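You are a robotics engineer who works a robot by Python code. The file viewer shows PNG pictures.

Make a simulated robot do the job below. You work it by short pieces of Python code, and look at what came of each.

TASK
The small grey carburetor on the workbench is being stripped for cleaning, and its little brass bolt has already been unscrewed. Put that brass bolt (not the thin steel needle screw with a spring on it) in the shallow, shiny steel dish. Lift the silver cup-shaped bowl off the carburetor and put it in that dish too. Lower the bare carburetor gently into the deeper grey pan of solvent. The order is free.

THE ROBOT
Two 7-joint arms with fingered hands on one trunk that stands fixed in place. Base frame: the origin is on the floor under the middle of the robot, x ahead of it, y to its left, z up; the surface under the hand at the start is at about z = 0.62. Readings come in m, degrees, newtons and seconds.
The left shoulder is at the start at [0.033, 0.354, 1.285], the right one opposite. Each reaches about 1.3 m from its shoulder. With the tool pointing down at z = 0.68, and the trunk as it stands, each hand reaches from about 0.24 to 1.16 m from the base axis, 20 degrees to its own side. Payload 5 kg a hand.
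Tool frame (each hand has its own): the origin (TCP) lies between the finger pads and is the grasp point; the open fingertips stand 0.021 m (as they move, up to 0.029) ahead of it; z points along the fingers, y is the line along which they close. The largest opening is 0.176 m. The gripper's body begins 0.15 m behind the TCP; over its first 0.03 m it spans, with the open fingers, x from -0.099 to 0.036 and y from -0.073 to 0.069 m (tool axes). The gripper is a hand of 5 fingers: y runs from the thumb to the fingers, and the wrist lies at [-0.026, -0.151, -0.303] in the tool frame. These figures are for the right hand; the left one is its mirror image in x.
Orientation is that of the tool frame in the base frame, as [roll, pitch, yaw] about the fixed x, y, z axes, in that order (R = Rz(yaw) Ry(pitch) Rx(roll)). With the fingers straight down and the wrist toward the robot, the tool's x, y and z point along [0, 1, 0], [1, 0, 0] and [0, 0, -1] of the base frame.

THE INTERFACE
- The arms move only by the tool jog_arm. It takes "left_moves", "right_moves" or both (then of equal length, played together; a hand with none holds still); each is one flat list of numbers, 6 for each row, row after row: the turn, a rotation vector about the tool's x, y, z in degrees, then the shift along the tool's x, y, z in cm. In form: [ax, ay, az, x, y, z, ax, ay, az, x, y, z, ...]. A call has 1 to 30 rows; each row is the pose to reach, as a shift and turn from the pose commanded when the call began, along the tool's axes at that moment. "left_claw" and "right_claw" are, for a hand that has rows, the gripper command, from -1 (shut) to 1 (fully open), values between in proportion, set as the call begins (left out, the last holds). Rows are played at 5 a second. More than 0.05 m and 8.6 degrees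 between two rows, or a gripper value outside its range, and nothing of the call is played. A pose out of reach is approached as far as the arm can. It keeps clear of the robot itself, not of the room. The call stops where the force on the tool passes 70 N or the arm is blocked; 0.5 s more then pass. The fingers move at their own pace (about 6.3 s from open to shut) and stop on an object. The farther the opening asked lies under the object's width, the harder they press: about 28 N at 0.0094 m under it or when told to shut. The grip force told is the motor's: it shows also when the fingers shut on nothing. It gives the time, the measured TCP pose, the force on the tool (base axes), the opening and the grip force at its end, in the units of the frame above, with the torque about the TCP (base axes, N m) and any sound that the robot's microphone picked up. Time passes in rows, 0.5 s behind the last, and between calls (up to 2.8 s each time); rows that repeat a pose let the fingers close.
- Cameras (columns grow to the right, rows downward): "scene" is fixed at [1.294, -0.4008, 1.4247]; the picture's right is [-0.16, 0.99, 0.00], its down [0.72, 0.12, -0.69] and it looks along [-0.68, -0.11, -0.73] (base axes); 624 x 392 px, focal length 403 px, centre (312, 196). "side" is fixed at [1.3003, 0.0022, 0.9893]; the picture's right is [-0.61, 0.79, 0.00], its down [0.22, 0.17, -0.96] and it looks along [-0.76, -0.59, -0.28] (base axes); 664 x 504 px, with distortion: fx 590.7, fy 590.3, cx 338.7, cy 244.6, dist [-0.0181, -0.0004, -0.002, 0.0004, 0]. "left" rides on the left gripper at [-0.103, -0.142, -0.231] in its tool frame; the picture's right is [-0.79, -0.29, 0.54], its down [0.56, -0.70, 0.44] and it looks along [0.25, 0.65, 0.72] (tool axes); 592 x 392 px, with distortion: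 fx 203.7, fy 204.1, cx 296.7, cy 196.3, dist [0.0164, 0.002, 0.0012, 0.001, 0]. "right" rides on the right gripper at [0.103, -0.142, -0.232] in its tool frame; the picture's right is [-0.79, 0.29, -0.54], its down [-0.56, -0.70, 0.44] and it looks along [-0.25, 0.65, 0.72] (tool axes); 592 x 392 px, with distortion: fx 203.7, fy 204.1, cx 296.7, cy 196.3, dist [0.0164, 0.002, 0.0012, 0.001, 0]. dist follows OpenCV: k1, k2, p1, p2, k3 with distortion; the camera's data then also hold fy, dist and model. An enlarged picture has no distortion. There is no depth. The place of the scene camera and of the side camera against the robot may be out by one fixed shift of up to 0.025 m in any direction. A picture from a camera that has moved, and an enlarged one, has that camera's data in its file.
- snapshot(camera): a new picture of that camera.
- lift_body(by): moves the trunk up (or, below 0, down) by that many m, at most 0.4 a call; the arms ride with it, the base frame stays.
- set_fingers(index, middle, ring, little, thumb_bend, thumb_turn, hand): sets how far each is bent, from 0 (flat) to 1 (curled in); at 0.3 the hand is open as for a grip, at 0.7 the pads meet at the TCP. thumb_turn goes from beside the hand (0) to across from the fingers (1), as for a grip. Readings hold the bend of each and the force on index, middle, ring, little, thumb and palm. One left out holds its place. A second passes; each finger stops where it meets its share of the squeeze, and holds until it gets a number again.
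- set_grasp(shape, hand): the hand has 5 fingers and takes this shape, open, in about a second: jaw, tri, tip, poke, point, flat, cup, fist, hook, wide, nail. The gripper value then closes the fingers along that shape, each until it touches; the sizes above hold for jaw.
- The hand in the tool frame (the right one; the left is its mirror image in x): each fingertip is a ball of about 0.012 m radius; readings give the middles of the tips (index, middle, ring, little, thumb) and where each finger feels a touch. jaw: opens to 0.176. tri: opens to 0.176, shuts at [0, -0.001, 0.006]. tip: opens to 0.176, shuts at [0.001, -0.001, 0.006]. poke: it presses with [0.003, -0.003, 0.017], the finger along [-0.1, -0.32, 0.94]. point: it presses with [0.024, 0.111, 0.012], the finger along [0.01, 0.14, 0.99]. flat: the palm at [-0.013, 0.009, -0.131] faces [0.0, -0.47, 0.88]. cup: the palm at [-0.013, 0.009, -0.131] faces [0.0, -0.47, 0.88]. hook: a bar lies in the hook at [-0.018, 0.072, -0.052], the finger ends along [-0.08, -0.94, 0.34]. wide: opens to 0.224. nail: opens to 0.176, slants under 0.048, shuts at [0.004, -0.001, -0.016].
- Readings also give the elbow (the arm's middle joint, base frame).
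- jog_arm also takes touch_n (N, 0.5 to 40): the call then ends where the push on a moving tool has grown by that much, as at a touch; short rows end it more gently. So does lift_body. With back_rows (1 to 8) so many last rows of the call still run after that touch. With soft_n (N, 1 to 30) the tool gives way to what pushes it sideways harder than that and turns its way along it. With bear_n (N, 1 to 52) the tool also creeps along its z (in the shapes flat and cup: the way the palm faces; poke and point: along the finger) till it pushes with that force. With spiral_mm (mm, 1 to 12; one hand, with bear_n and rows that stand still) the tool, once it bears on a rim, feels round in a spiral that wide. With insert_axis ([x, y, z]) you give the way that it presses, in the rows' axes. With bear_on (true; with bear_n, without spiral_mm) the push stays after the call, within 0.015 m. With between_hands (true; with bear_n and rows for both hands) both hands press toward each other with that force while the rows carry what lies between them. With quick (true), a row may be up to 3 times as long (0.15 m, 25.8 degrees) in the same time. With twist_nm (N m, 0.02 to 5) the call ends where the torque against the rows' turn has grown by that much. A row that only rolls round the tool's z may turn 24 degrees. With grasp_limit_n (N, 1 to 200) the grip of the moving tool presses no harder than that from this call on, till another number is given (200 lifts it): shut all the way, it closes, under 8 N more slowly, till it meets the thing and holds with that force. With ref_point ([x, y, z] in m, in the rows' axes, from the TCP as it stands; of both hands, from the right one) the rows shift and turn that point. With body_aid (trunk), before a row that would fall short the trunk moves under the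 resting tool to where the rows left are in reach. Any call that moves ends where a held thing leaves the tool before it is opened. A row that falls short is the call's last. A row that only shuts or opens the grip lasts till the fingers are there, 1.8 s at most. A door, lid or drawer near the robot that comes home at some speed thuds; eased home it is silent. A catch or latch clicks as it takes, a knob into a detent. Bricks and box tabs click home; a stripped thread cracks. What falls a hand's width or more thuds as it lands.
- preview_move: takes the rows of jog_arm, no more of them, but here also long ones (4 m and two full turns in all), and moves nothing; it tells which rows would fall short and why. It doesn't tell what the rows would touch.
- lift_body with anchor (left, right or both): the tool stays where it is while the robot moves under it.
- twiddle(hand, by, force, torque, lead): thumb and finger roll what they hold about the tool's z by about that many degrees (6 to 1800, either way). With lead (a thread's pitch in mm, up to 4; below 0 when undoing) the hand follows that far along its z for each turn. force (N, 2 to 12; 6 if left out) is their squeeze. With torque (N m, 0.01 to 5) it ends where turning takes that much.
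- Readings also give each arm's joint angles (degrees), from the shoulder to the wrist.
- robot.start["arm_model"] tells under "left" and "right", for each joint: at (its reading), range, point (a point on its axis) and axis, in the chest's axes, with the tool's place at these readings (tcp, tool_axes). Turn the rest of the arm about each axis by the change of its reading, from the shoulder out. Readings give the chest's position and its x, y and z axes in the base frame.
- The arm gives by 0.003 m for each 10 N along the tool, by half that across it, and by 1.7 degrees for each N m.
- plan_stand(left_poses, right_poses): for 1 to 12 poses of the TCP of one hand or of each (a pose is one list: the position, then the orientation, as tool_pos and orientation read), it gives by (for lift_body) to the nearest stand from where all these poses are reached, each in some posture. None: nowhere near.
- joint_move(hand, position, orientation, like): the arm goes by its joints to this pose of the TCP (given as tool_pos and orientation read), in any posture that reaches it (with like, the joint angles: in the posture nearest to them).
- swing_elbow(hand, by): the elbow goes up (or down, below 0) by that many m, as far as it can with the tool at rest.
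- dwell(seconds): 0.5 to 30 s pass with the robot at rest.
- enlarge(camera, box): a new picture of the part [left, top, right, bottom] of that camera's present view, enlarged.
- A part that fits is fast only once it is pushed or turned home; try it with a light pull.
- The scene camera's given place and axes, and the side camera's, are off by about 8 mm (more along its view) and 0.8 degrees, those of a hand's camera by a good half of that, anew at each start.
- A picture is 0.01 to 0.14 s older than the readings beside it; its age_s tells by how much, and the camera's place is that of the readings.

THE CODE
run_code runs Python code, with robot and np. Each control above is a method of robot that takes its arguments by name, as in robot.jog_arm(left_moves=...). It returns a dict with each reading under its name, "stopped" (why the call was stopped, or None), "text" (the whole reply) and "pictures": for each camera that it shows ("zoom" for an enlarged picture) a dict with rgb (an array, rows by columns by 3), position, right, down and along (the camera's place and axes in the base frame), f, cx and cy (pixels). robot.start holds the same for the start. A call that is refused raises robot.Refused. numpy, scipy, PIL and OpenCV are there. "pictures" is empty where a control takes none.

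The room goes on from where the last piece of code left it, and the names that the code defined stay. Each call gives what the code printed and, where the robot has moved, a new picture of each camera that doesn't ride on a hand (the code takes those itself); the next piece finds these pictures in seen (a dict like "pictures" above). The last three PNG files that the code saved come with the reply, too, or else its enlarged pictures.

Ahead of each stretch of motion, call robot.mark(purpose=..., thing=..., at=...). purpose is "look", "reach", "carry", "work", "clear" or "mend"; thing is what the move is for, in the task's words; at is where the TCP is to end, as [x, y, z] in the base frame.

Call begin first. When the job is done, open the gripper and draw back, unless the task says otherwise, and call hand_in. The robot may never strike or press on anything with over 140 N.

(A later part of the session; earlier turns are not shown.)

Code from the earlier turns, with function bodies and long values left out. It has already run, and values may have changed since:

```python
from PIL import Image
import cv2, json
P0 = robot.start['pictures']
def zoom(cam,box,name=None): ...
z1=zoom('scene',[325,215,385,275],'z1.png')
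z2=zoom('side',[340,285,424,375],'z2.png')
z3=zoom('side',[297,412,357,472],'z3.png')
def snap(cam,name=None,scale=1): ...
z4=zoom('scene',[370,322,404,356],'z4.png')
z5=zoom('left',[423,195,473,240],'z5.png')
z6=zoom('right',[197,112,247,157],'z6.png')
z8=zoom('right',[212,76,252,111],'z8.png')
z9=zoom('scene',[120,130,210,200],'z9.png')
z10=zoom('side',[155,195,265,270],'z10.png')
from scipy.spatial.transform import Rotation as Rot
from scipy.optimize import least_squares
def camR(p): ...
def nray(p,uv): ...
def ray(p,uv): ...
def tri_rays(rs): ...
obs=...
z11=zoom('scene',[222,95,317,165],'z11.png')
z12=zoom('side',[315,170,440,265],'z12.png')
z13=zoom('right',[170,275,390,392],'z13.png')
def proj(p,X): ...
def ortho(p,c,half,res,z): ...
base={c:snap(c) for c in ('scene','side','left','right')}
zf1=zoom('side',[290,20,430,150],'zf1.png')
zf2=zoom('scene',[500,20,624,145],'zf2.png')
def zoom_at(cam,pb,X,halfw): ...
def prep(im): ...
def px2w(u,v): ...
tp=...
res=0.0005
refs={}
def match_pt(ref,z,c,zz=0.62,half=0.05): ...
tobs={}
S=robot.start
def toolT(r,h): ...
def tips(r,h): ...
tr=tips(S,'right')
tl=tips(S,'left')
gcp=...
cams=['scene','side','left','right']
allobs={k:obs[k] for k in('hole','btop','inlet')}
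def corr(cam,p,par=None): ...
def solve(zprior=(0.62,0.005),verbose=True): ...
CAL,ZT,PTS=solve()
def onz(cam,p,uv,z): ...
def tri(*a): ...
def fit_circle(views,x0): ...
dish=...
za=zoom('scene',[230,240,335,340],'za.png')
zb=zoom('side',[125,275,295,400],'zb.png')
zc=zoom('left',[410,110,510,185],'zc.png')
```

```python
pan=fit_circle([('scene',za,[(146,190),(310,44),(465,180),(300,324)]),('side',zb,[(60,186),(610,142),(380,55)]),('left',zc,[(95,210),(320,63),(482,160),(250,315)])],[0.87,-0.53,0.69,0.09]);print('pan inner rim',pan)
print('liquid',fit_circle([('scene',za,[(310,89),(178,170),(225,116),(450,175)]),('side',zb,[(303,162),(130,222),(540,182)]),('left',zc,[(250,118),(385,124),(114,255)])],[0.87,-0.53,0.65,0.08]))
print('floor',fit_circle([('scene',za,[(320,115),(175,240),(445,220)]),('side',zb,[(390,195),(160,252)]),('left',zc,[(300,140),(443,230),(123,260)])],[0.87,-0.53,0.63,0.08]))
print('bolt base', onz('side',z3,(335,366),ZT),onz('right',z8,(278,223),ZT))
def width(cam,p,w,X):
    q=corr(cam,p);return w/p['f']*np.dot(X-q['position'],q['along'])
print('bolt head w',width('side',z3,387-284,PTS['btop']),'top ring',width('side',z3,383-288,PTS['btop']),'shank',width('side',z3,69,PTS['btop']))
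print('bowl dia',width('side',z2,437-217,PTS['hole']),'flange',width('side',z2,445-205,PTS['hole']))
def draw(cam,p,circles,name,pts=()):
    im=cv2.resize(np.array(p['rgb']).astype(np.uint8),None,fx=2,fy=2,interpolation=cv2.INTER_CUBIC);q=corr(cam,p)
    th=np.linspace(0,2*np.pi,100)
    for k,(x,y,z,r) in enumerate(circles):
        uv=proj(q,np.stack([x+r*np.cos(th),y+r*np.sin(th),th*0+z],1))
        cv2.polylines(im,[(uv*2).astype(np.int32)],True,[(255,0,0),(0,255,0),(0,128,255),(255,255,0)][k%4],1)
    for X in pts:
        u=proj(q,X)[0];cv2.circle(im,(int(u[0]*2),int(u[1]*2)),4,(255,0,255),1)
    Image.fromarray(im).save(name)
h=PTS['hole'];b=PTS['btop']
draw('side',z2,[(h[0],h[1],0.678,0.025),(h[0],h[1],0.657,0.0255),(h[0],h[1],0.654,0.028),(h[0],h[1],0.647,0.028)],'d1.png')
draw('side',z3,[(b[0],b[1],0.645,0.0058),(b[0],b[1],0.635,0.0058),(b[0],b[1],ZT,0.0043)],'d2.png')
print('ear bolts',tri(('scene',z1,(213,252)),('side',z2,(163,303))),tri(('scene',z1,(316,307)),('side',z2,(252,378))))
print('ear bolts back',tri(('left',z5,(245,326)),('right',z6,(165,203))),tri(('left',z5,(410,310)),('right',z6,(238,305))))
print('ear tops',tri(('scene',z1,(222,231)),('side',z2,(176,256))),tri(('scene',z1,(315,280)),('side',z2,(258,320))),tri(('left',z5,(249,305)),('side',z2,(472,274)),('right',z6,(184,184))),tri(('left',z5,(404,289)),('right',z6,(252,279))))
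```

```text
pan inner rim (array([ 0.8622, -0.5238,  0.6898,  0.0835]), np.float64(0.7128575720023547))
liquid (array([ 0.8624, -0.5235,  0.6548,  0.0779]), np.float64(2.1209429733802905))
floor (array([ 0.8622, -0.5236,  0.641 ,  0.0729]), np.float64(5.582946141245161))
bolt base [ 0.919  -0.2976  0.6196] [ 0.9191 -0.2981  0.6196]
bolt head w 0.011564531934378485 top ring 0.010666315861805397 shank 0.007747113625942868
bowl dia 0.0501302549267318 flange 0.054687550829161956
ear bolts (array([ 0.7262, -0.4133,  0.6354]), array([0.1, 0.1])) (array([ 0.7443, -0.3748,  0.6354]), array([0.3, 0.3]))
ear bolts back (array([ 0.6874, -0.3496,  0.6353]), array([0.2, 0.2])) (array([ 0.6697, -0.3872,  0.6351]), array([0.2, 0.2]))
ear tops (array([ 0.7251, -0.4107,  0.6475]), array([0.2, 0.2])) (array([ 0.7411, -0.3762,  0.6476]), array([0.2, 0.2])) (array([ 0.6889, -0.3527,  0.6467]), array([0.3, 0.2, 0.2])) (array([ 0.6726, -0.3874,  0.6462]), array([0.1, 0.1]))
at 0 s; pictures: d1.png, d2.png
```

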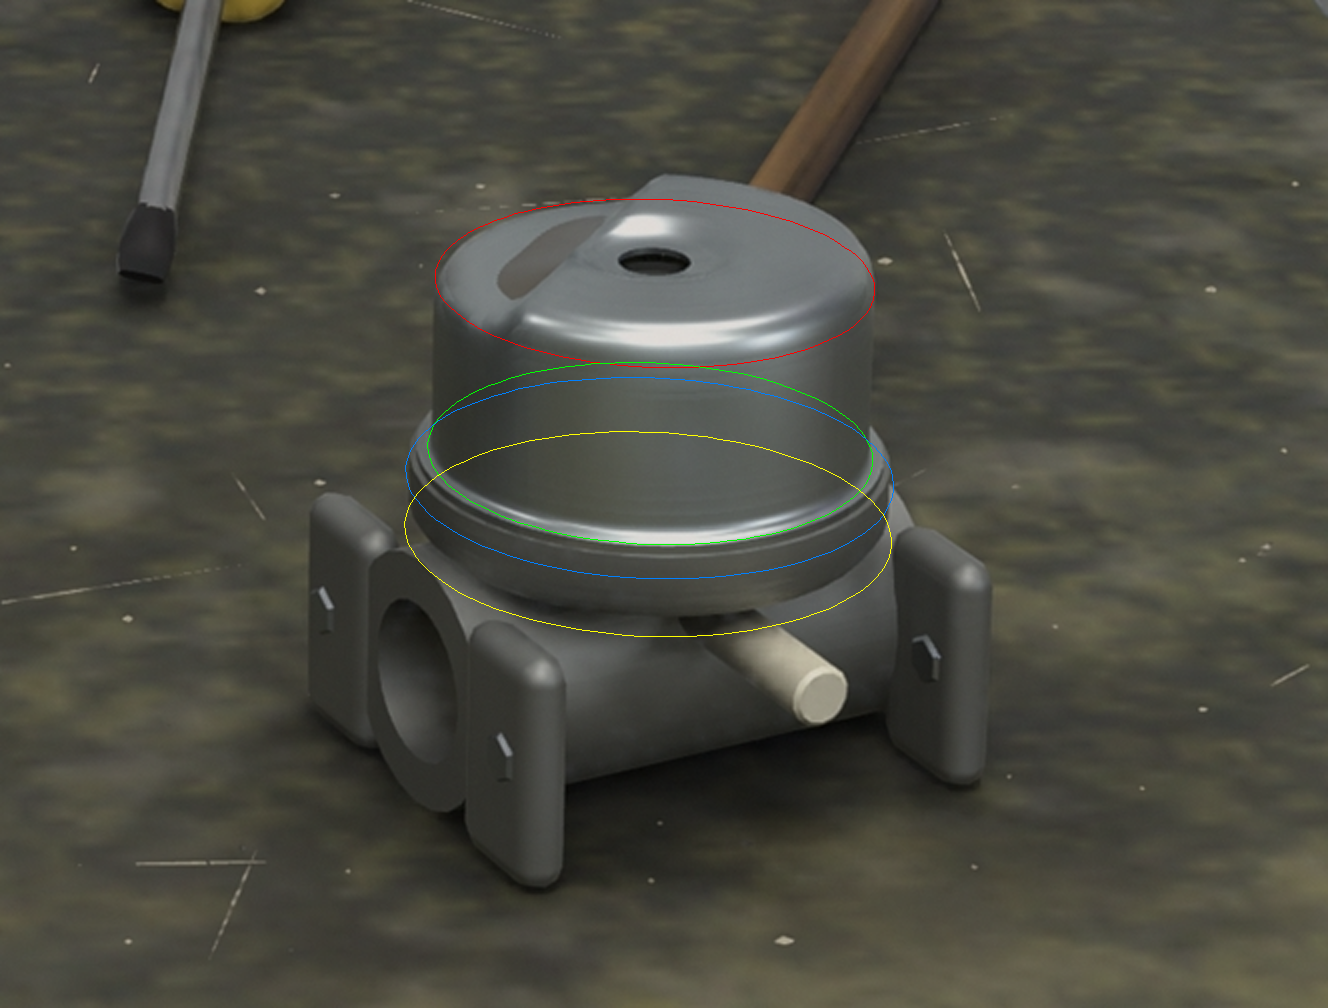

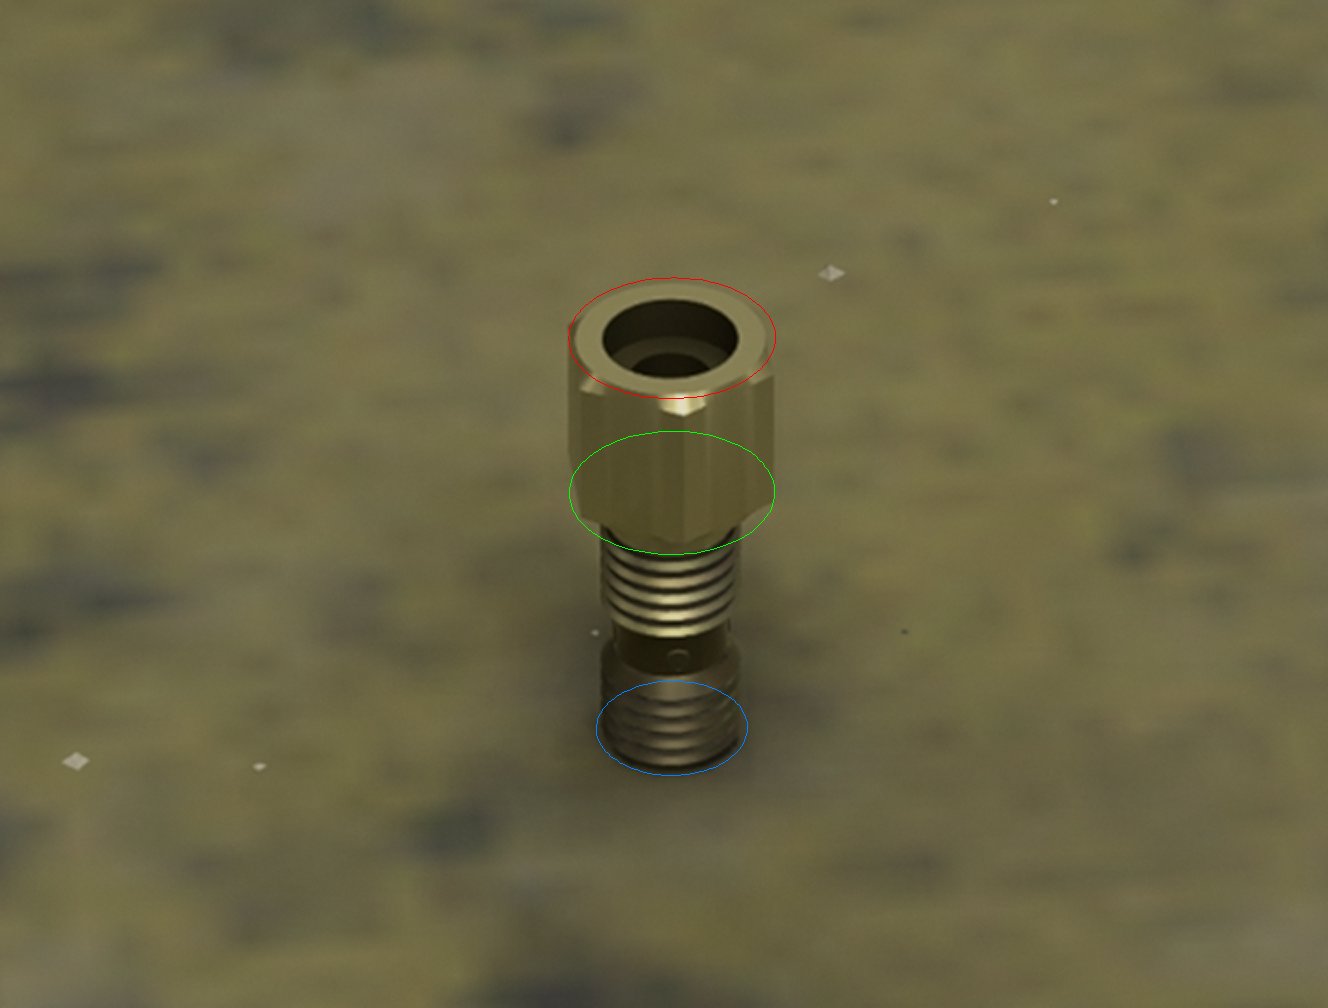

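```python
from scipy.spatial.transform import Slerp
def Rpsi(psi,lean=0,pitch=0):
    # psi: heading of tool y in the base frame; lean about tool y; pitch about tool x
    return Rot.from_euler('xyz',[180,0,90+psi],degrees=True).as_matrix()@Rot.from_euler('y',lean,degrees=True).as_matrix()@Rot.from_euler('x',pitch,degrees=True).as_matrix()
def eul(R): return Rot.from_matrix(R).as_euler('xyz',degrees=True)
def rows_from(poses,p0,R0):
    out=[]
    for p,R in poses:
        out+=list(np.degrees(Rot.from_matrix(R0.T@R).as_rotvec()))+list(R0.T@(np.array(p)-p0)*100)
    return [float(a) for a in out]
def curve(ctrl,R0,R1,vmax=0.042,ramp=3,turn=(0,1),n=None):
    # corner-rounded path through the control polygon, eased at both ends
    P=np.array(ctrl,float)
    for _ in range(6):
        if len(P)<3:break
        Q=[P[0]]
        for a,b in zip(P[:-1],P[1:]):Q+=[.75*a+.25*b,.25*a+.75*b]
        P=np.array(Q+[P[-1]])
    s=np.r_[0,np.cumsum(np.linalg.norm(np.diff(P,axis=0),axis=1))];L=s[-1]
    ang=np.degrees(Rot.from_matrix(R0.T@R1).magnitude())
    if n is None:n=int(np.ceil(max(L/vmax,1.5*ang/7.5/(turn[1]-turn[0]))))+ramp
    k=np.arange(n)+.5;v=np.minimum(1,np.minimum(k,n-k)/max(ramp,1e-6));u=np.cumsum(v)/v.sum()
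    sl=Slerp([0,1],Rot.from_matrix([R0,R1]));out=[]
    for a in u:
        t=np.clip((a-turn[0])/(turn[1]-turn[0]),0,1);t=t*t*(3-2*t)
        out.append((np.array([np.interp(a*L,s,P[:,i]) for i in range(3)]),sl(t).as_matrix()))
    return out
last=S
def show(r):
    for k in('stopped','time','right_tool_pos','right_orientation','right_wrist_force','right_grip_width','right_gripper_force','right_bend','right_finger forces','right_fingertips','right_joint angles','right_elbow'):print(k,r.get(k))
BOLT=np.array([0.9188,-0.2978]);CARB=np.array([0.7067,-0.3817]);DISH=np.array([0.5128,-0.9433]);PAN=np.array([0.8622,-0.5238])
ps=[[*BOLT,0.646,*eul(Rpsi(13))],[*CARB,0.675,*eul(Rpsi(-25))],[*PAN,0.66,*eul(Rpsi(-25))],[0.48,-0.96,0.66,*eul(Rpsi(-75))],[0.50,-0.92,0.655,*eul(Rpsi(-100))]]
print(robot.plan_stand(right_poses=[[float(a) for a in p] for p in ps])['text'])
p0,R0=toolT(S,'right')
seq=[([*BOLT,0.72],Rpsi(13)),([*BOLT,0.646],Rpsi(13)),([*BOLT,0.76],Rpsi(13)),([0.55,-0.7,0.78],Rpsi(-50)),([0.48,-0.96,0.74],Rpsi(-90)),([0.48,-0.96,0.66],Rpsi(-90)),([0.50,-0.92,0.655],Rpsi(-110))]
print(robot.preview_move(right_moves=rows_from(seq,p0,R0))['text'])
print('dish floor',fit_circle([('scene',z9,[(330,143),(250,158),(400,160),(425,190),(290,146)]),('side',z10,[(350,244),(260,253),(440,248)])],[0.51,-0.94,0.63,0.065]))
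zd=zoom('side',[110,90,200,320],'zd.png');ze=zoom('scene',[110,115,215,300],'ze.png')
```

```text
by: -0.1
every row is in reach
right fingertips at the last pose, as now bent (base frame): [[0.475, -1.018, 0.652], [0.446, -1.008, 0.651], [0.419, -0.999, 0.658], [0.394, -0.987, 0.69], [0.533, -0.826, 0.653]]
dish floor (array([ 0.5128, -0.9438,  0.6308,  0.0639]), np.float64(0.5916822789142081))
at 0 s; pictures: scene, side, zd.png, ze.png
```

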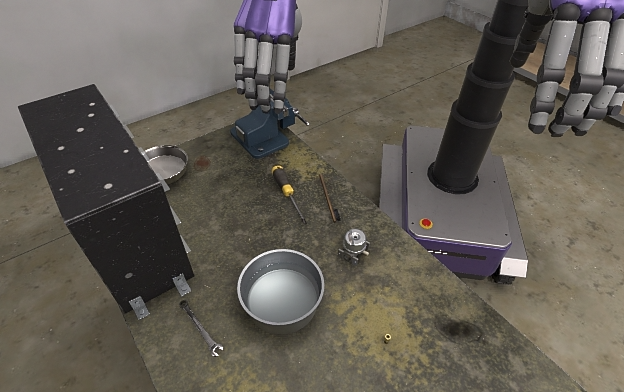

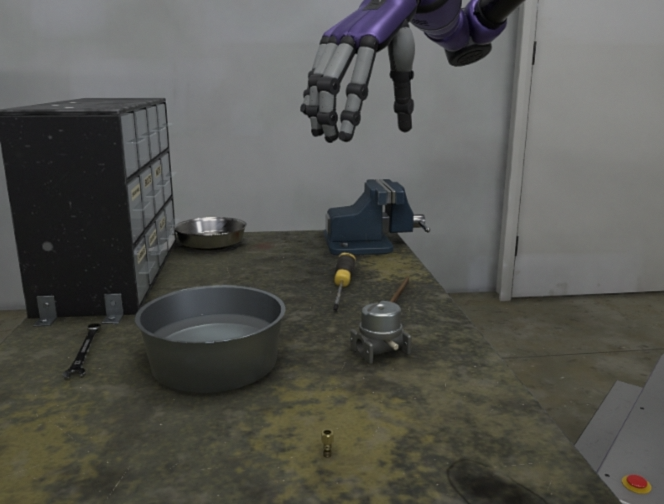

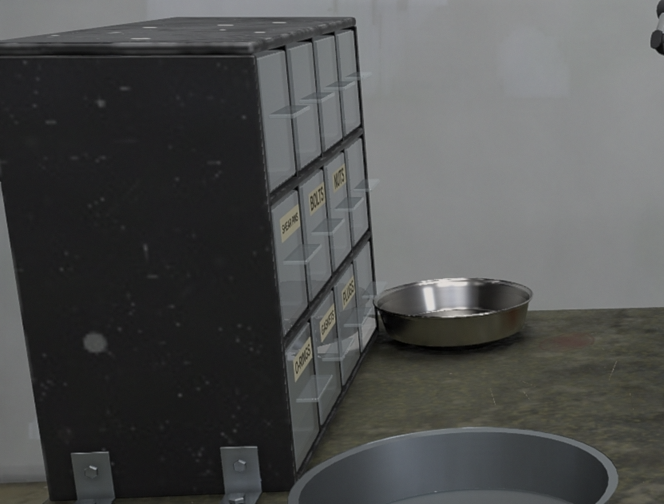

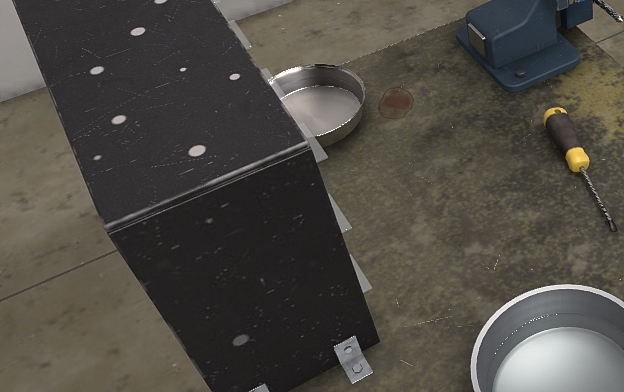

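```python
for p in ps: print(np.round(p,3),robot.plan_stand(right_poses=[[float(a) for a in p]])['text'])
for psi in(-30,-45,-60,-75,-90,-110,-135):
  for lean in (0,-15,15):
    p=[0.50,-0.925,0.655,*eul(Rpsi(psi,lean))];print(psi,lean,robot.plan_stand(right_poses=[[float(a) for a in p]])['text'],end=' | ')
  print()
CO=np.array([0.549,-1.0155]);CU=np.array([0.8295,-0.737])-CO;CU/=np.linalg.norm(CU);CV=np.array([-CU[1],CU[0]])
def cabuv(X):X=np.atleast_2d(X);return np.stack([(X[:,:2]-CO)@CU,(X[:,:2]-CO)@CV],1)
for a,b_ in(((327,159),(296,114)),((352,228),(310,260)),((372,289),(321,402))):
    X,e=tri(('scene',ze,a),('side',zd,b_));print(X,e,cabuv(X))
print(cabuv(DISH),CU,CV)
```

```text
[  0.919  -0.298   0.646 180.      0.    103.   ] by: -0.1
[  0.707  -0.382   0.675 180.      0.     65.   ] by: 0.0
[  0.862  -0.524   0.66  180.      0.     65.   ] by: 0.0
[  0.48  -0.96   0.66 180.     0.    15.  ] by: 0.0
[  0.5    -0.92    0.655 180.      0.    -10.   ] by: 0.0
-30 0 by: 0.0 | -30 -15 by: 0.0 | -30 15 by: 0.0 | 
-45 0 by: 0.0 | -45 -15 by: 0.0 | -45 15 by: 0.0 | 
-60 0 by: 0.0 | -60 -15 by: 0.0 | -60 15 by: 0.0 | 
-75 0 by: 0.0 | -75 -15 by: 0.0 | -75 15 by: 0.0 | 
-90 0 by: 0.0 | -90 -15 by: 0.0 | -90 15 by: 0.0 | 
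-110 0 by: 0.0 | -110 -15 by: -0.1 | -110 15 by: 0.0 | 
-135 0 by: -0.1 | -135 -15 by: -0.2 | -135 15 by: 0.0 | 
[ 0.8018 -0.7413  0.8713] [1.9 1.9] [[0.3726 0.0165]]
[ 0.8003 -0.7415  0.7742] [1.5 1.5] [[0.3714 0.0174]]
[ 0.8    -0.7432  0.6732] [1.1 1.1] [[0.37   0.0164]]
[[0.0252 0.0767]] [0.7096 0.7046] [-0.7046  0.7096]
at 0 s; pictures: scene, side
```

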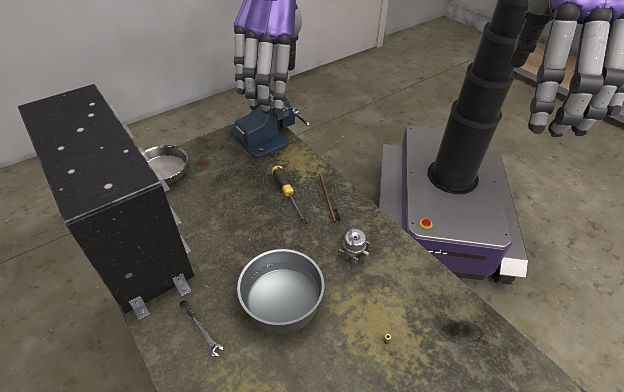

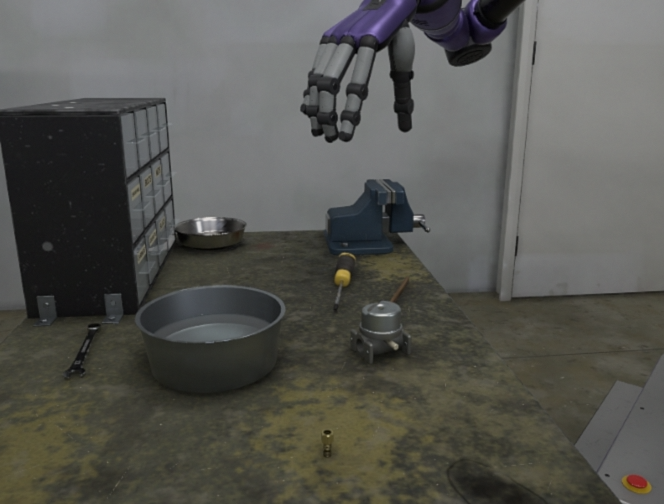

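```python
AM=S['arm_model']['right'];CP=np.array(S['chest position']);CA=np.array(S['chest axes']).T
def fk(q,CA=CA,CP=CP):
    R=np.eye(3);t=np.zeros(3);pts=[]
    for i in range(7):
        a=np.array(AM['axis'][i]);a/=np.linalg.norm(a);p=np.array(AM['point'][i]);pts.append(R@p+t)
        Ri=Rot.from_rotvec(a*np.radians(q[i]-AM['at'][i])).as_matrix()
        t=R@(p-Ri@p)+t;R=R@Ri
    return CP+CA@(R@np.array(AM['tcp'])+t),CA@R@np.array(AM['tool_axes']).T,np.array(pts)@CA.T+CP
print(fk(AM['at'])[0],fk(AM['at'])[2])
rg=np.array(AM['range'])
def ik(p,R,q0):
    def f(q):
        a,B,_=fk(q);return np.r_[(a-p)*100,Rot.from_matrix(B.T@R).as_rotvec()*30,(q-q0)*0.002]
    r=least_squares(f,np.clip(q0,rg[:,0]+.1,rg[:,1]-.1),bounds=(rg[:,0],rg[:,1]));return r.x,np.linalg.norm(r.fun[:6])
path=curve([p0,[0.62,-0.49,0.85],[*BOLT,0.76],[*BOLT,0.70]],R0,Rpsi(13))
q=np.array(AM['at'])
for p,R in path+[(np.array([*BOLT,0.646]),Rpsi(13))]:
    q,e=ik(p,R,q)
print(len(path),q,e,fk(q)[2])
print(robot.preview_move(right_moves=rows_from(path+[(np.array([*BOLT,0.646]),Rpsi(13)),(np.array([*BOLT,0.62]),Rpsi(13))],p0,R0))['text'])
for psi in(13,0,-17,-47):
  for pitch in (0,-8,8):
    p=[*BOLT,0.646,*eul(Rpsi(psi,0,pitch))];print(psi,pitch,robot.plan_stand(right_poses=[[float(a) for a in p]])['text'],end=' | ')
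```

```text
[ 0.3903 -0.6068  0.8816] [[ 0.0326 -0.2679  1.2852]
 [ 0.0326 -0.3536  1.2852]
 [-0.0454 -0.4623  1.218 ]
 [-0.1965 -0.7356  1.0567]
 [-0.0483 -0.7235  1.0882]
 [ 0.236  -0.6316  1.1826]
 [ 0.2696 -0.6318  1.1391]]
19 [ 41.4012  22.8307 -36.7698  72.587   30.2581 -58.8053  13.2525] 7.130100372039026e-05 [[ 0.0326 -0.2679  1.2852]
 [ 0.0326 -0.3536  1.2852]
 [ 0.1187 -0.4117  1.1772]
 [ 0.3479 -0.5269  0.9371]
 [ 0.4934 -0.486   0.9212]
 [ 0.7778 -0.3573  0.9487]
 [ 0.81   -0.3498  0.9048]]
every row is in reach
right fingertips at the last pose, as now bent (base frame): [[1.012, -0.265, 0.616], [1.019, -0.295, 0.615], [1.026, -0.323, 0.622], [1.03, -0.35, 0.654], [0.819, -0.321, 0.618]]
13 0 by: -0.1 | 13 -8 by: -0.1 | 13 8 by: -0.2 | 0 0 by: -0.1 | 0 -8 by: -0.1 | 0 8 by: -0.2 | -17 0 by: -0.1 | -17 -8 by: -0.1 | -17 8 by: -0.2 | -47 0 by: -0.2 | -47 -8 by: -0.2 | -47 8 by: -0.3 |
at 0 s; pictures: scene, side
```

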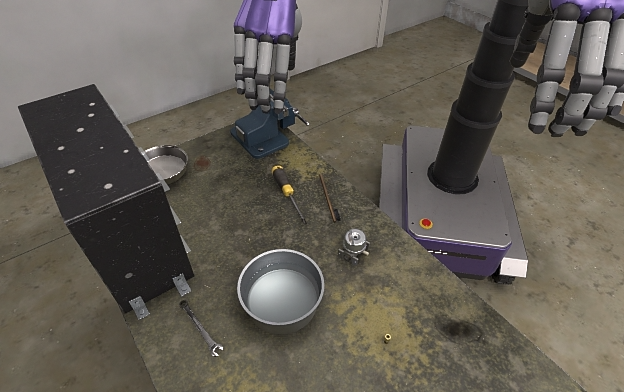

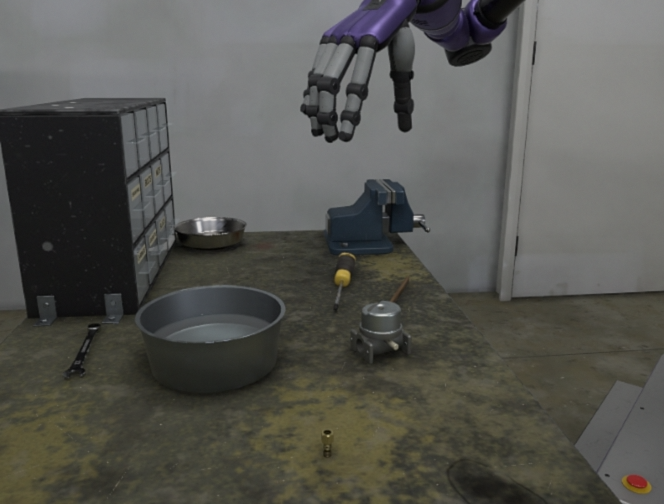

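```python
def claw(w): return float(np.clip(w/0.088-1,-1,1))
cmd=[p0.copy(),R0.copy()]
def go(poses,w=None,**kw):
    global last
    a=dict(right_moves=rows_from(poses,*cmd),**kw)
    if w is not None:a['right_claw']=claw(w)
    r=robot.jog_arm(**a);last=r
    if r['stopped']: cmd[:]=toolT(r,'right')
    else: cmd[:]=[np.array(poses[-1][0]),poses[-1][1]]
    return r
robot.mark(purpose='reach',thing='brass bolt',at=[0.919,-0.298,0.646])
r=robot.set_grasp(shape='tip',hand='right');show(r)
path=curve([p0,[0.62,-0.49,0.85],[*BOLT,0.77],[*BOLT,0.685]],R0,Rpsi(13),vmax=0.036)
r=go(path,w=0.034);print(r['text'])
```

```text
stopped None
time 0.9
right_tool_pos [0.4019, -0.6085, 0.8756]
right_orientation [-179.9, 0.4, 89.9]
right_wrist_force [0.6, -0.4, -0.2]
right_grip_width 0.1686
right_gripper_force 0.1
right_bend [0.3, 0.9, 0.94, 0.92, 0.31, 0.97]
right_finger forces [0.0, 0.0, 0.0, 0.0, 0.0, 0.0]
right_fingertips [[0.0009, 0.1002, 0.0045], [-0.0161, -0.0058, -0.0739], [-0.0445, -0.0119, -0.0931], [-0.0637, -0.0155, -0.0983], [-0.0004, -0.1015, 0.0031]]
right_joint angles [-46.4, 46.5, 50.5, 145.3, 56.4, -71.9, 18.1]
right_elbow [-0.1964, -0.7359, 1.0571]
time: 7.2
left_tool_pos: [0.6503, -0.1288, 1.0598]
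left_orientation: [-179.9, 0.1, 90.1]
left_wrist_force: [-0.9, 0.5, -0.5]
left_ft_torque: [-0.04, 0.05, 0.0]
left_grip_width: 0.1757
left_gripper_force: 0.1
left_shape: jaw
left_bend: [0.3, 0.3, 0.3, 0.3, 0.3, 0.97]
left_finger forces: [0.0, 0.1, 0.1, 0.1, 0.0, 0.0]
left_fingertips: [[-0.0118, 0.1006, 0.0065], [0.0185, 0.0999, 0.0075], [0.0477, 0.1007, 0.0], [0.0753, 0.098, -0.0318], [0.0003, -0.1009, 0.0041]]
left_joint angles: [77.7, -0.9, -66.1, 104.8, 37.7, -116.9, 80.4]
left_elbow: [0.517, 0.3144, 1.1689]
right_tool_pos: [0.9174, -0.2999, 0.6869]
right_orientation: [179.8, 0.2, 103.0]
right_wrist_force: [-0.2, -0.2, 1.3]
right_ft_torque: [0.01, -0.04, -0.01]
right_grip_width: 0.0417
right_gripper_force: 0.1
right_shape: tip
right_bend: [0.63, 0.93, 0.95, 0.96, 0.62, 1.0]
right_finger forces: [0.1, 0.1, 0.0, 0.0, 0.0, 0.1]
right_fingertips: [[0.0104, 0.028, 0.0071], [-0.0225, -0.0072, -0.0823], [-0.0429, -0.0128, -0.0963], [-0.0635, -0.0134, -0.1079], [0.0003, -0.0312, 0.0049]]
right_joint angles: [42.5, 26.6, -38.8, 80.3, 31.5, -62.9, 17.6]
right_elbow: [0.344, -0.5592, 0.949]
right joints allow a turn about the tool's z of: [110.0, -70.0]
trunk travel left (down, up): [-0.444, 0.357]
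chest position: [0.0311, 0.0004, 1.2858]
chest axes: [[0.998, 0.0002, -0.0639], [-0.0002, 1.0, 0.0001], [0.0639, -0.0001, 0.998]]
at 7 s; pictures: scene, side
```

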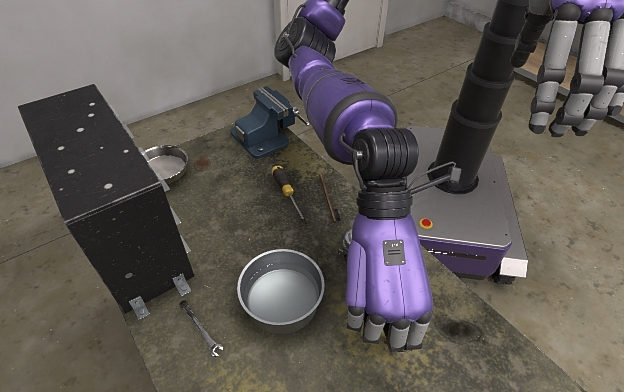

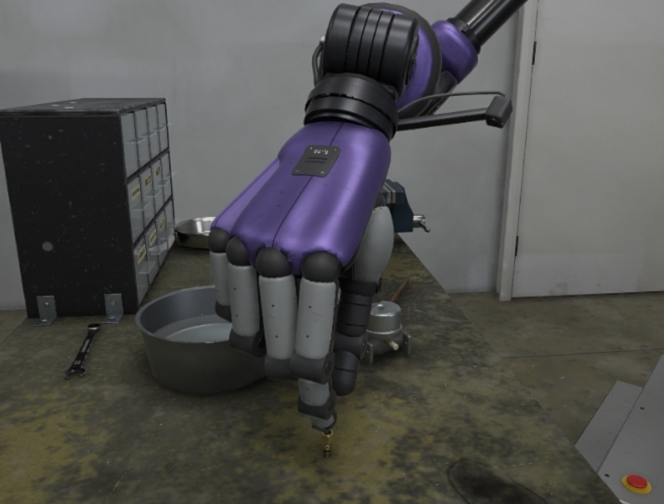

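```python
r=robot.snapshot(camera='right');print(r['text']);print(r.keys())
pr=r['pictures']['right']
u=proj(corr('right',pr),PTS['btop'])[0];print(u)
y1=zoom('right',[int(u[0]-45),int(u[1]-28),int(u[0]+55),int(u[1]+42)],'y1.png');print(proj(corr('right',y1),PTS['btop']),proj(corr('right',y1),tips(last,'right')))
y2=zoom('side',[265,345,395,465],'y2.png');print(proj(corr('side',y2),tips(last,'right')))
y3=zoom('left',[320,100,500,260],'y3.png')
```

```text
taken
dict_keys(['stopped', 'text', 'taken', 'pictures'])
[280.0463 248.6714]
[[268.1868 161.2065]] [[338.9675  24.2951]
 [654.4031  93.741 ]
 [782.5244 150.3365]
 [909.9035 191.1421]
 [301.5506 244.2535]]
[[ 303.0155  296.9545]
 [ 240.9735 -184.0515]
 [ 170.8112 -266.9348]
 [  90.8326 -330.8102]
 [ 378.2217  150.0628]]
at 10 s; pictures: y1.png, y2.png, y3.png
```

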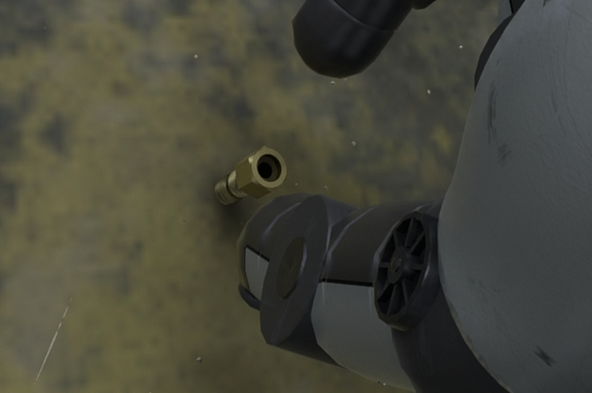

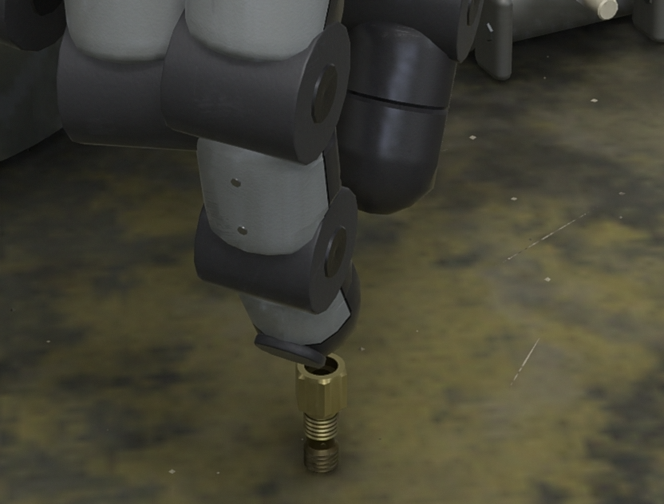

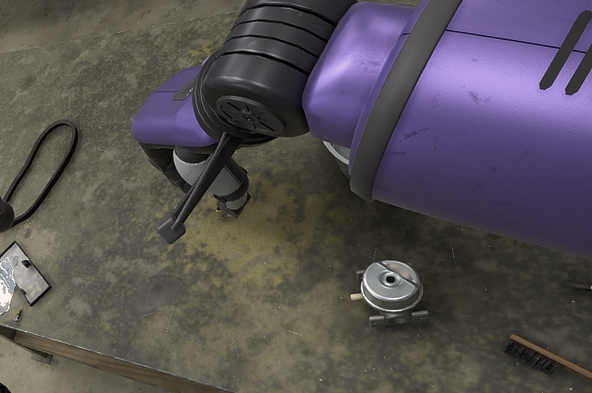

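```python
pS,RS=toolT(S,'right');MR=RS.T@camR(P0['right']);MP=RS.T@(P0['right']['position']-pS)
def tool_from_cam(p):
    R=camR(p)@MR.T;return np.array(p['position'])-R@MP,R
pt,Rt=tool_from_cam(y1);print(pt,eul(Rt),MP)
y4=zoom('right',[262,232,298,266],'y4.png')
def add_table(cam,pb):
    for i,(ref,c) in refs.items():
        k='t%d'%i
        if k not in allobs: continue
        z=zoom_at(cam,pb,np.array([*c,0.62]),0.04)
        if z is None: continue
        s,Xm,uv=match_pt(ref,z,c)
        if s>0.8: allobs[k].append((cam,z,uv));print(k,round(s,2),(onz(cam,z,uv,ZT)-PTS[k])*1e3)
add_table('right',pr)
allobs['btop'].append(('right',y1,(268,167)))
CAL,ZT,PTS=solve()
Image.fromarray(np.hstack([ortho(corr('right',y4),PTS['btop'][:2],0.012,0.00005,PTS['btop'][2]),ortho(corr('scene',z4),PTS['btop'][:2],0.012,0.00005,PTS['btop'][2])])).save('hex.png')
y5=zoom('right',[240,160,380,290],'y5.png')
```

```text
[ 0.9157 -0.3     0.6863] [179.8357   0.1223 103.0422] [ 0.1042 -0.1406 -0.2309]
t0 0.96 [-2.4723 -1.228  -0.0403]
t1 0.92 [-2.1226 -1.8015 -0.0108]
t2 0.97 [-2.6058 -0.7797  0.0109]
t3 0.99 [-1.5756 -0.7217  0.043 ]
t16 0.88 [-1.7879 -0.9156  0.0302]
res mm mean/max 0.17485162395932807 0.5795862456127292 gcp [0.3617 1.5113 2.2013 0.4217 0.9188]
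[[-1.8678  0.0689 -5.1395  0.5209  0.8559 -0.0226]
 [ 3.434   3.5239  5.3331  0.3213 -0.1889 -0.4078]
 [ 1.3338  0.3662 -1.656  -0.018   0.0703 -0.0185]
 [ 2.55   -3.0906  0.6652  0.4518 -0.2873  0.2019]] [ -6.5545   2.2701 -16.9949] ztab 0.6212373514606755 0.0010455585645364176
hole [ 0.7067 -0.3812  0.6819] [0.0013 0.001  0.001 ]
btop [ 0.9178 -0.2972  0.6466] [0.0014 0.0012 0.0012]
inlet [ 0.7229 -0.3473  0.6445] [0.0013 0.0011 0.0011]
at 14 s; pictures: y4.png, hex.png, y5.png
```

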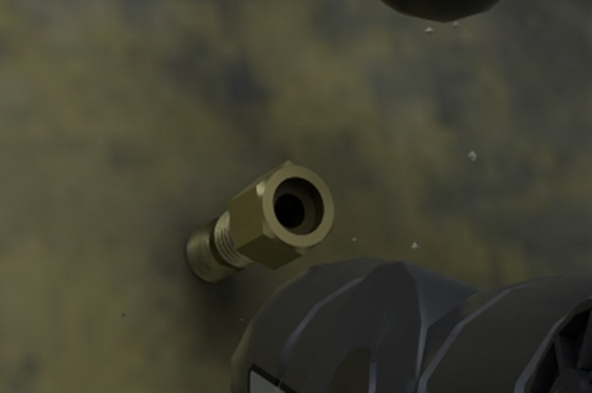

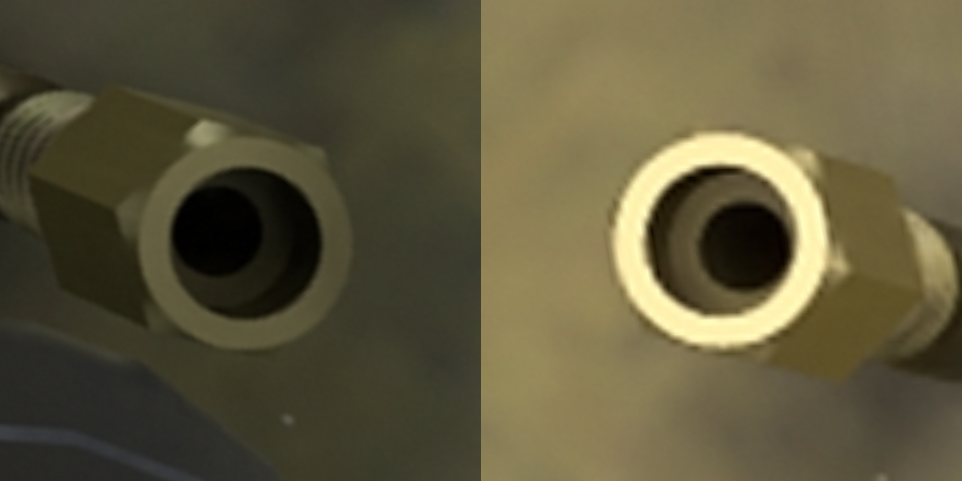

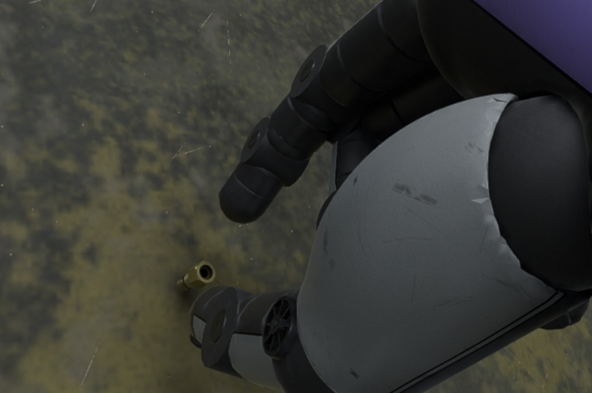

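```python
def balls(cam,p,X,name,r=0.012,gam=0.6,pts=()):
    im=(255*(np.array(p['rgb'])/255.)**gam).astype(np.uint8)
    im=cv2.resize(im,None,fx=2,fy=2,interpolation=cv2.INTER_CUBIC);q=corr(cam,p)
    for x in X:
        u=proj(q,x)[0];rad=r*p['f']/np.dot(x-q['position'],q['along'])
        cv2.circle(im,(int(u[0]*2),int(u[1]*2)),int(rad*2),(255,0,0),1)
    for x in pts:
        u=proj(q,x)[0];cv2.circle(im,(int(u[0]*2),int(u[1]*2)),4,(0,255,255),1)
    Image.fromarray(im).save(name)
p1,R1=toolT(last,'right')
T=p1+np.array([[0.0104,0.0242,0.0071],[0.0003,-0.0274,0.0049]])@R1.T
balls('side',y2,T,'b1.png',pts=[PTS['btop']]);balls('right',y5,T,'b2.png',pts=[PTS['btop']])
```

```text
at 14 s; pictures: b1.png, b2.png
```

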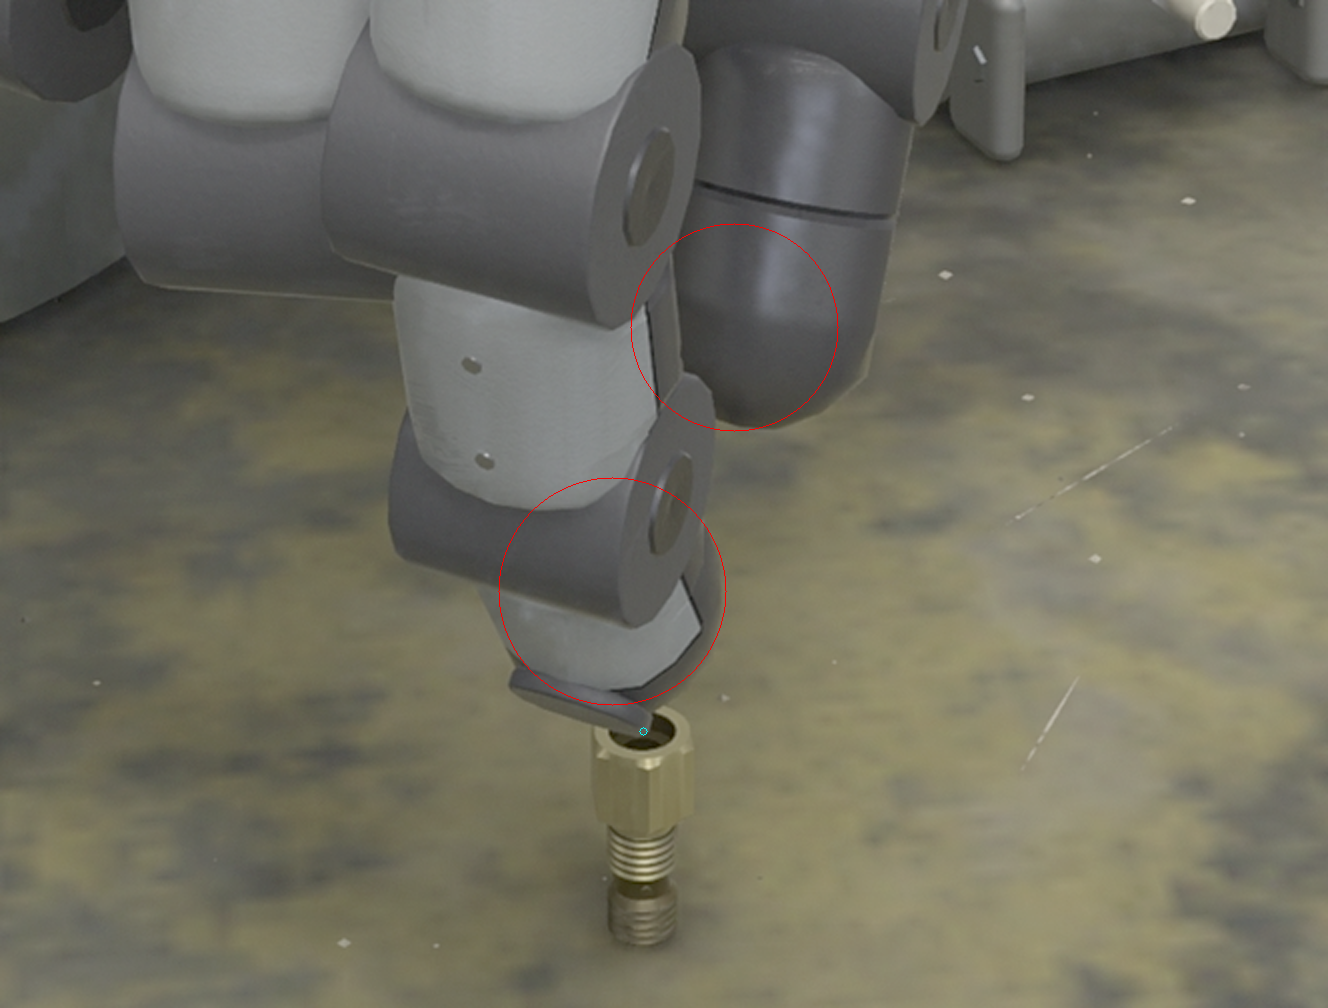

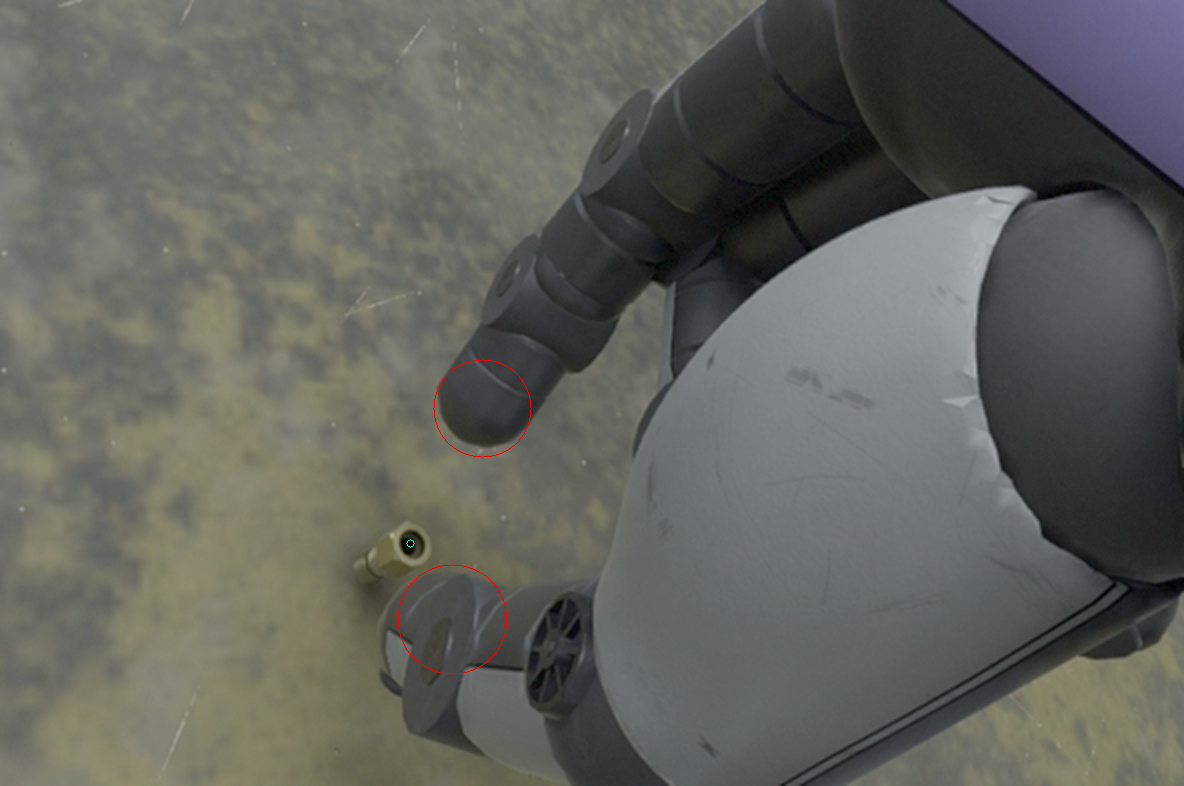

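```python
r=robot.preview_move(right_moves=[0,0,0,0,0,0]);print(r['text']);print({k:v for k,v in r.items() if k not in('text','pictures')})
print(T)
print('index',tri(('side',y2,(303,297)),('right',y5,(244,199))))
print('thumb',tri(('side',y2,(383,161)),('right',y5,(217,321))))
```

```text
every row is in reach
right fingertips at the last pose, as now bent (base frame): [[0.942, -0.282, 0.68], [0.916, -0.322, 0.769], [0.915, -0.343, 0.783], [0.918, -0.364, 0.795], [0.887, -0.305, 0.682]]
{'stopped': None, 'every row is in reach': '', 'right fingertips at the last pose, as now bent (base frame)': [[0.942, -0.282, 0.68], [0.916, -0.322, 0.769], [0.915, -0.343, 0.783], [0.918, -0.364, 0.795], [0.887, -0.305, 0.682]]}
[[ 0.9387 -0.2843  0.6798]
 [ 0.8907 -0.3058  0.6819]]
index (array([ 0.941 , -0.2834,  0.6811]), array([0.1, 0.1]))
thumb (array([ 0.8848, -0.3056,  0.6801]), array([0.1, 0.1]))
at 16 s; pictures: scene, side
```

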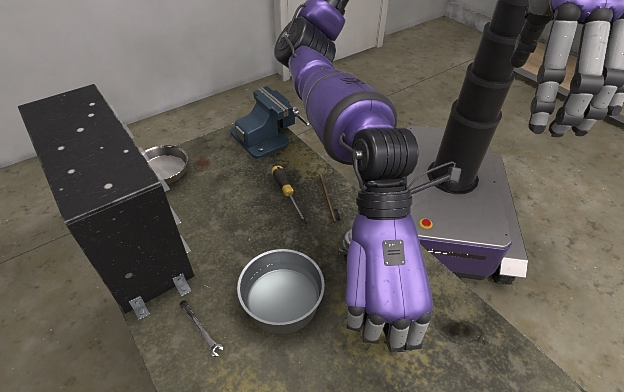

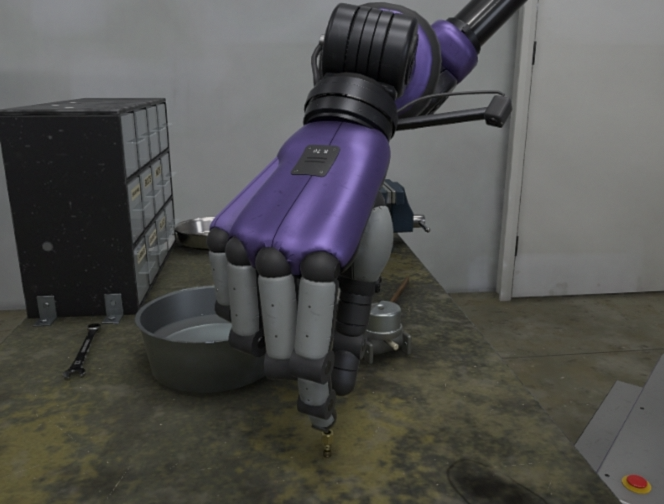

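```python
cmd[0]=np.array([0.9157,-0.2993,0.6866])
BH=np.array([*PTS['btop'][:2],0.6412])
Rg=Rpsi(4);mid=np.array([0.005,-0.0016,0.006])
pg=BH-Rg@mid;print(pg)
robot.mark(purpose='reach',thing='brass bolt',at=[float(a) for a in pg])
path=curve([cmd[0],pg+[0,0,0.026],pg+[0,0,0.015],pg],cmd[1],Rg,n=8,ramp=2,turn=(0,0.7))
r=go(path,w=0.022,touch_n=4);show(r)
T=tips(r,'right')[[0,4]];print(T)
y2=zoom('side',[280,385,380,475]);y5=zoom('right',[250,195,330,270])
balls('side',y2,T,'b1.png',pts=[PTS['btop']]);balls('right',y5,T,'b2.png',pts=[PTS['btop']])
```

```text
[ 0.9197 -0.302   0.6472]
stopped None
time 18.3
right_tool_pos [0.9207, -0.3021, 0.6464]
right_orientation [-179.9, 0.2, 94.2]
right_wrist_force [-0.8, 0.1, -0.1]
right_grip_width 0.0245
right_gripper_force 0.1
right_bend [0.66, 0.94, 0.96, 0.97, 0.66, 1.0]
right_finger forces [0.0, 0.0, 0.1, 0.0, 0.0, 0.0]
right_fingertips [[0.01, 0.0231, 0.0061], [-0.0237, -0.007, -0.0844], [-0.0439, -0.0124, -0.0981], [-0.0638, -0.015, -0.1101], [0.0002, -0.0207, 0.0046]]
right_joint angles [41.0, 24.1, -39.2, 77.3, 23.3, -62.4, 27.5]
right_elbow [0.3395, -0.5382, 0.9376]
[[ 0.943  -0.2905  0.6402]
 [ 0.9    -0.3034  0.6418]]
at 19 s; pictures: scene, side, b1.png, b2.png
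```

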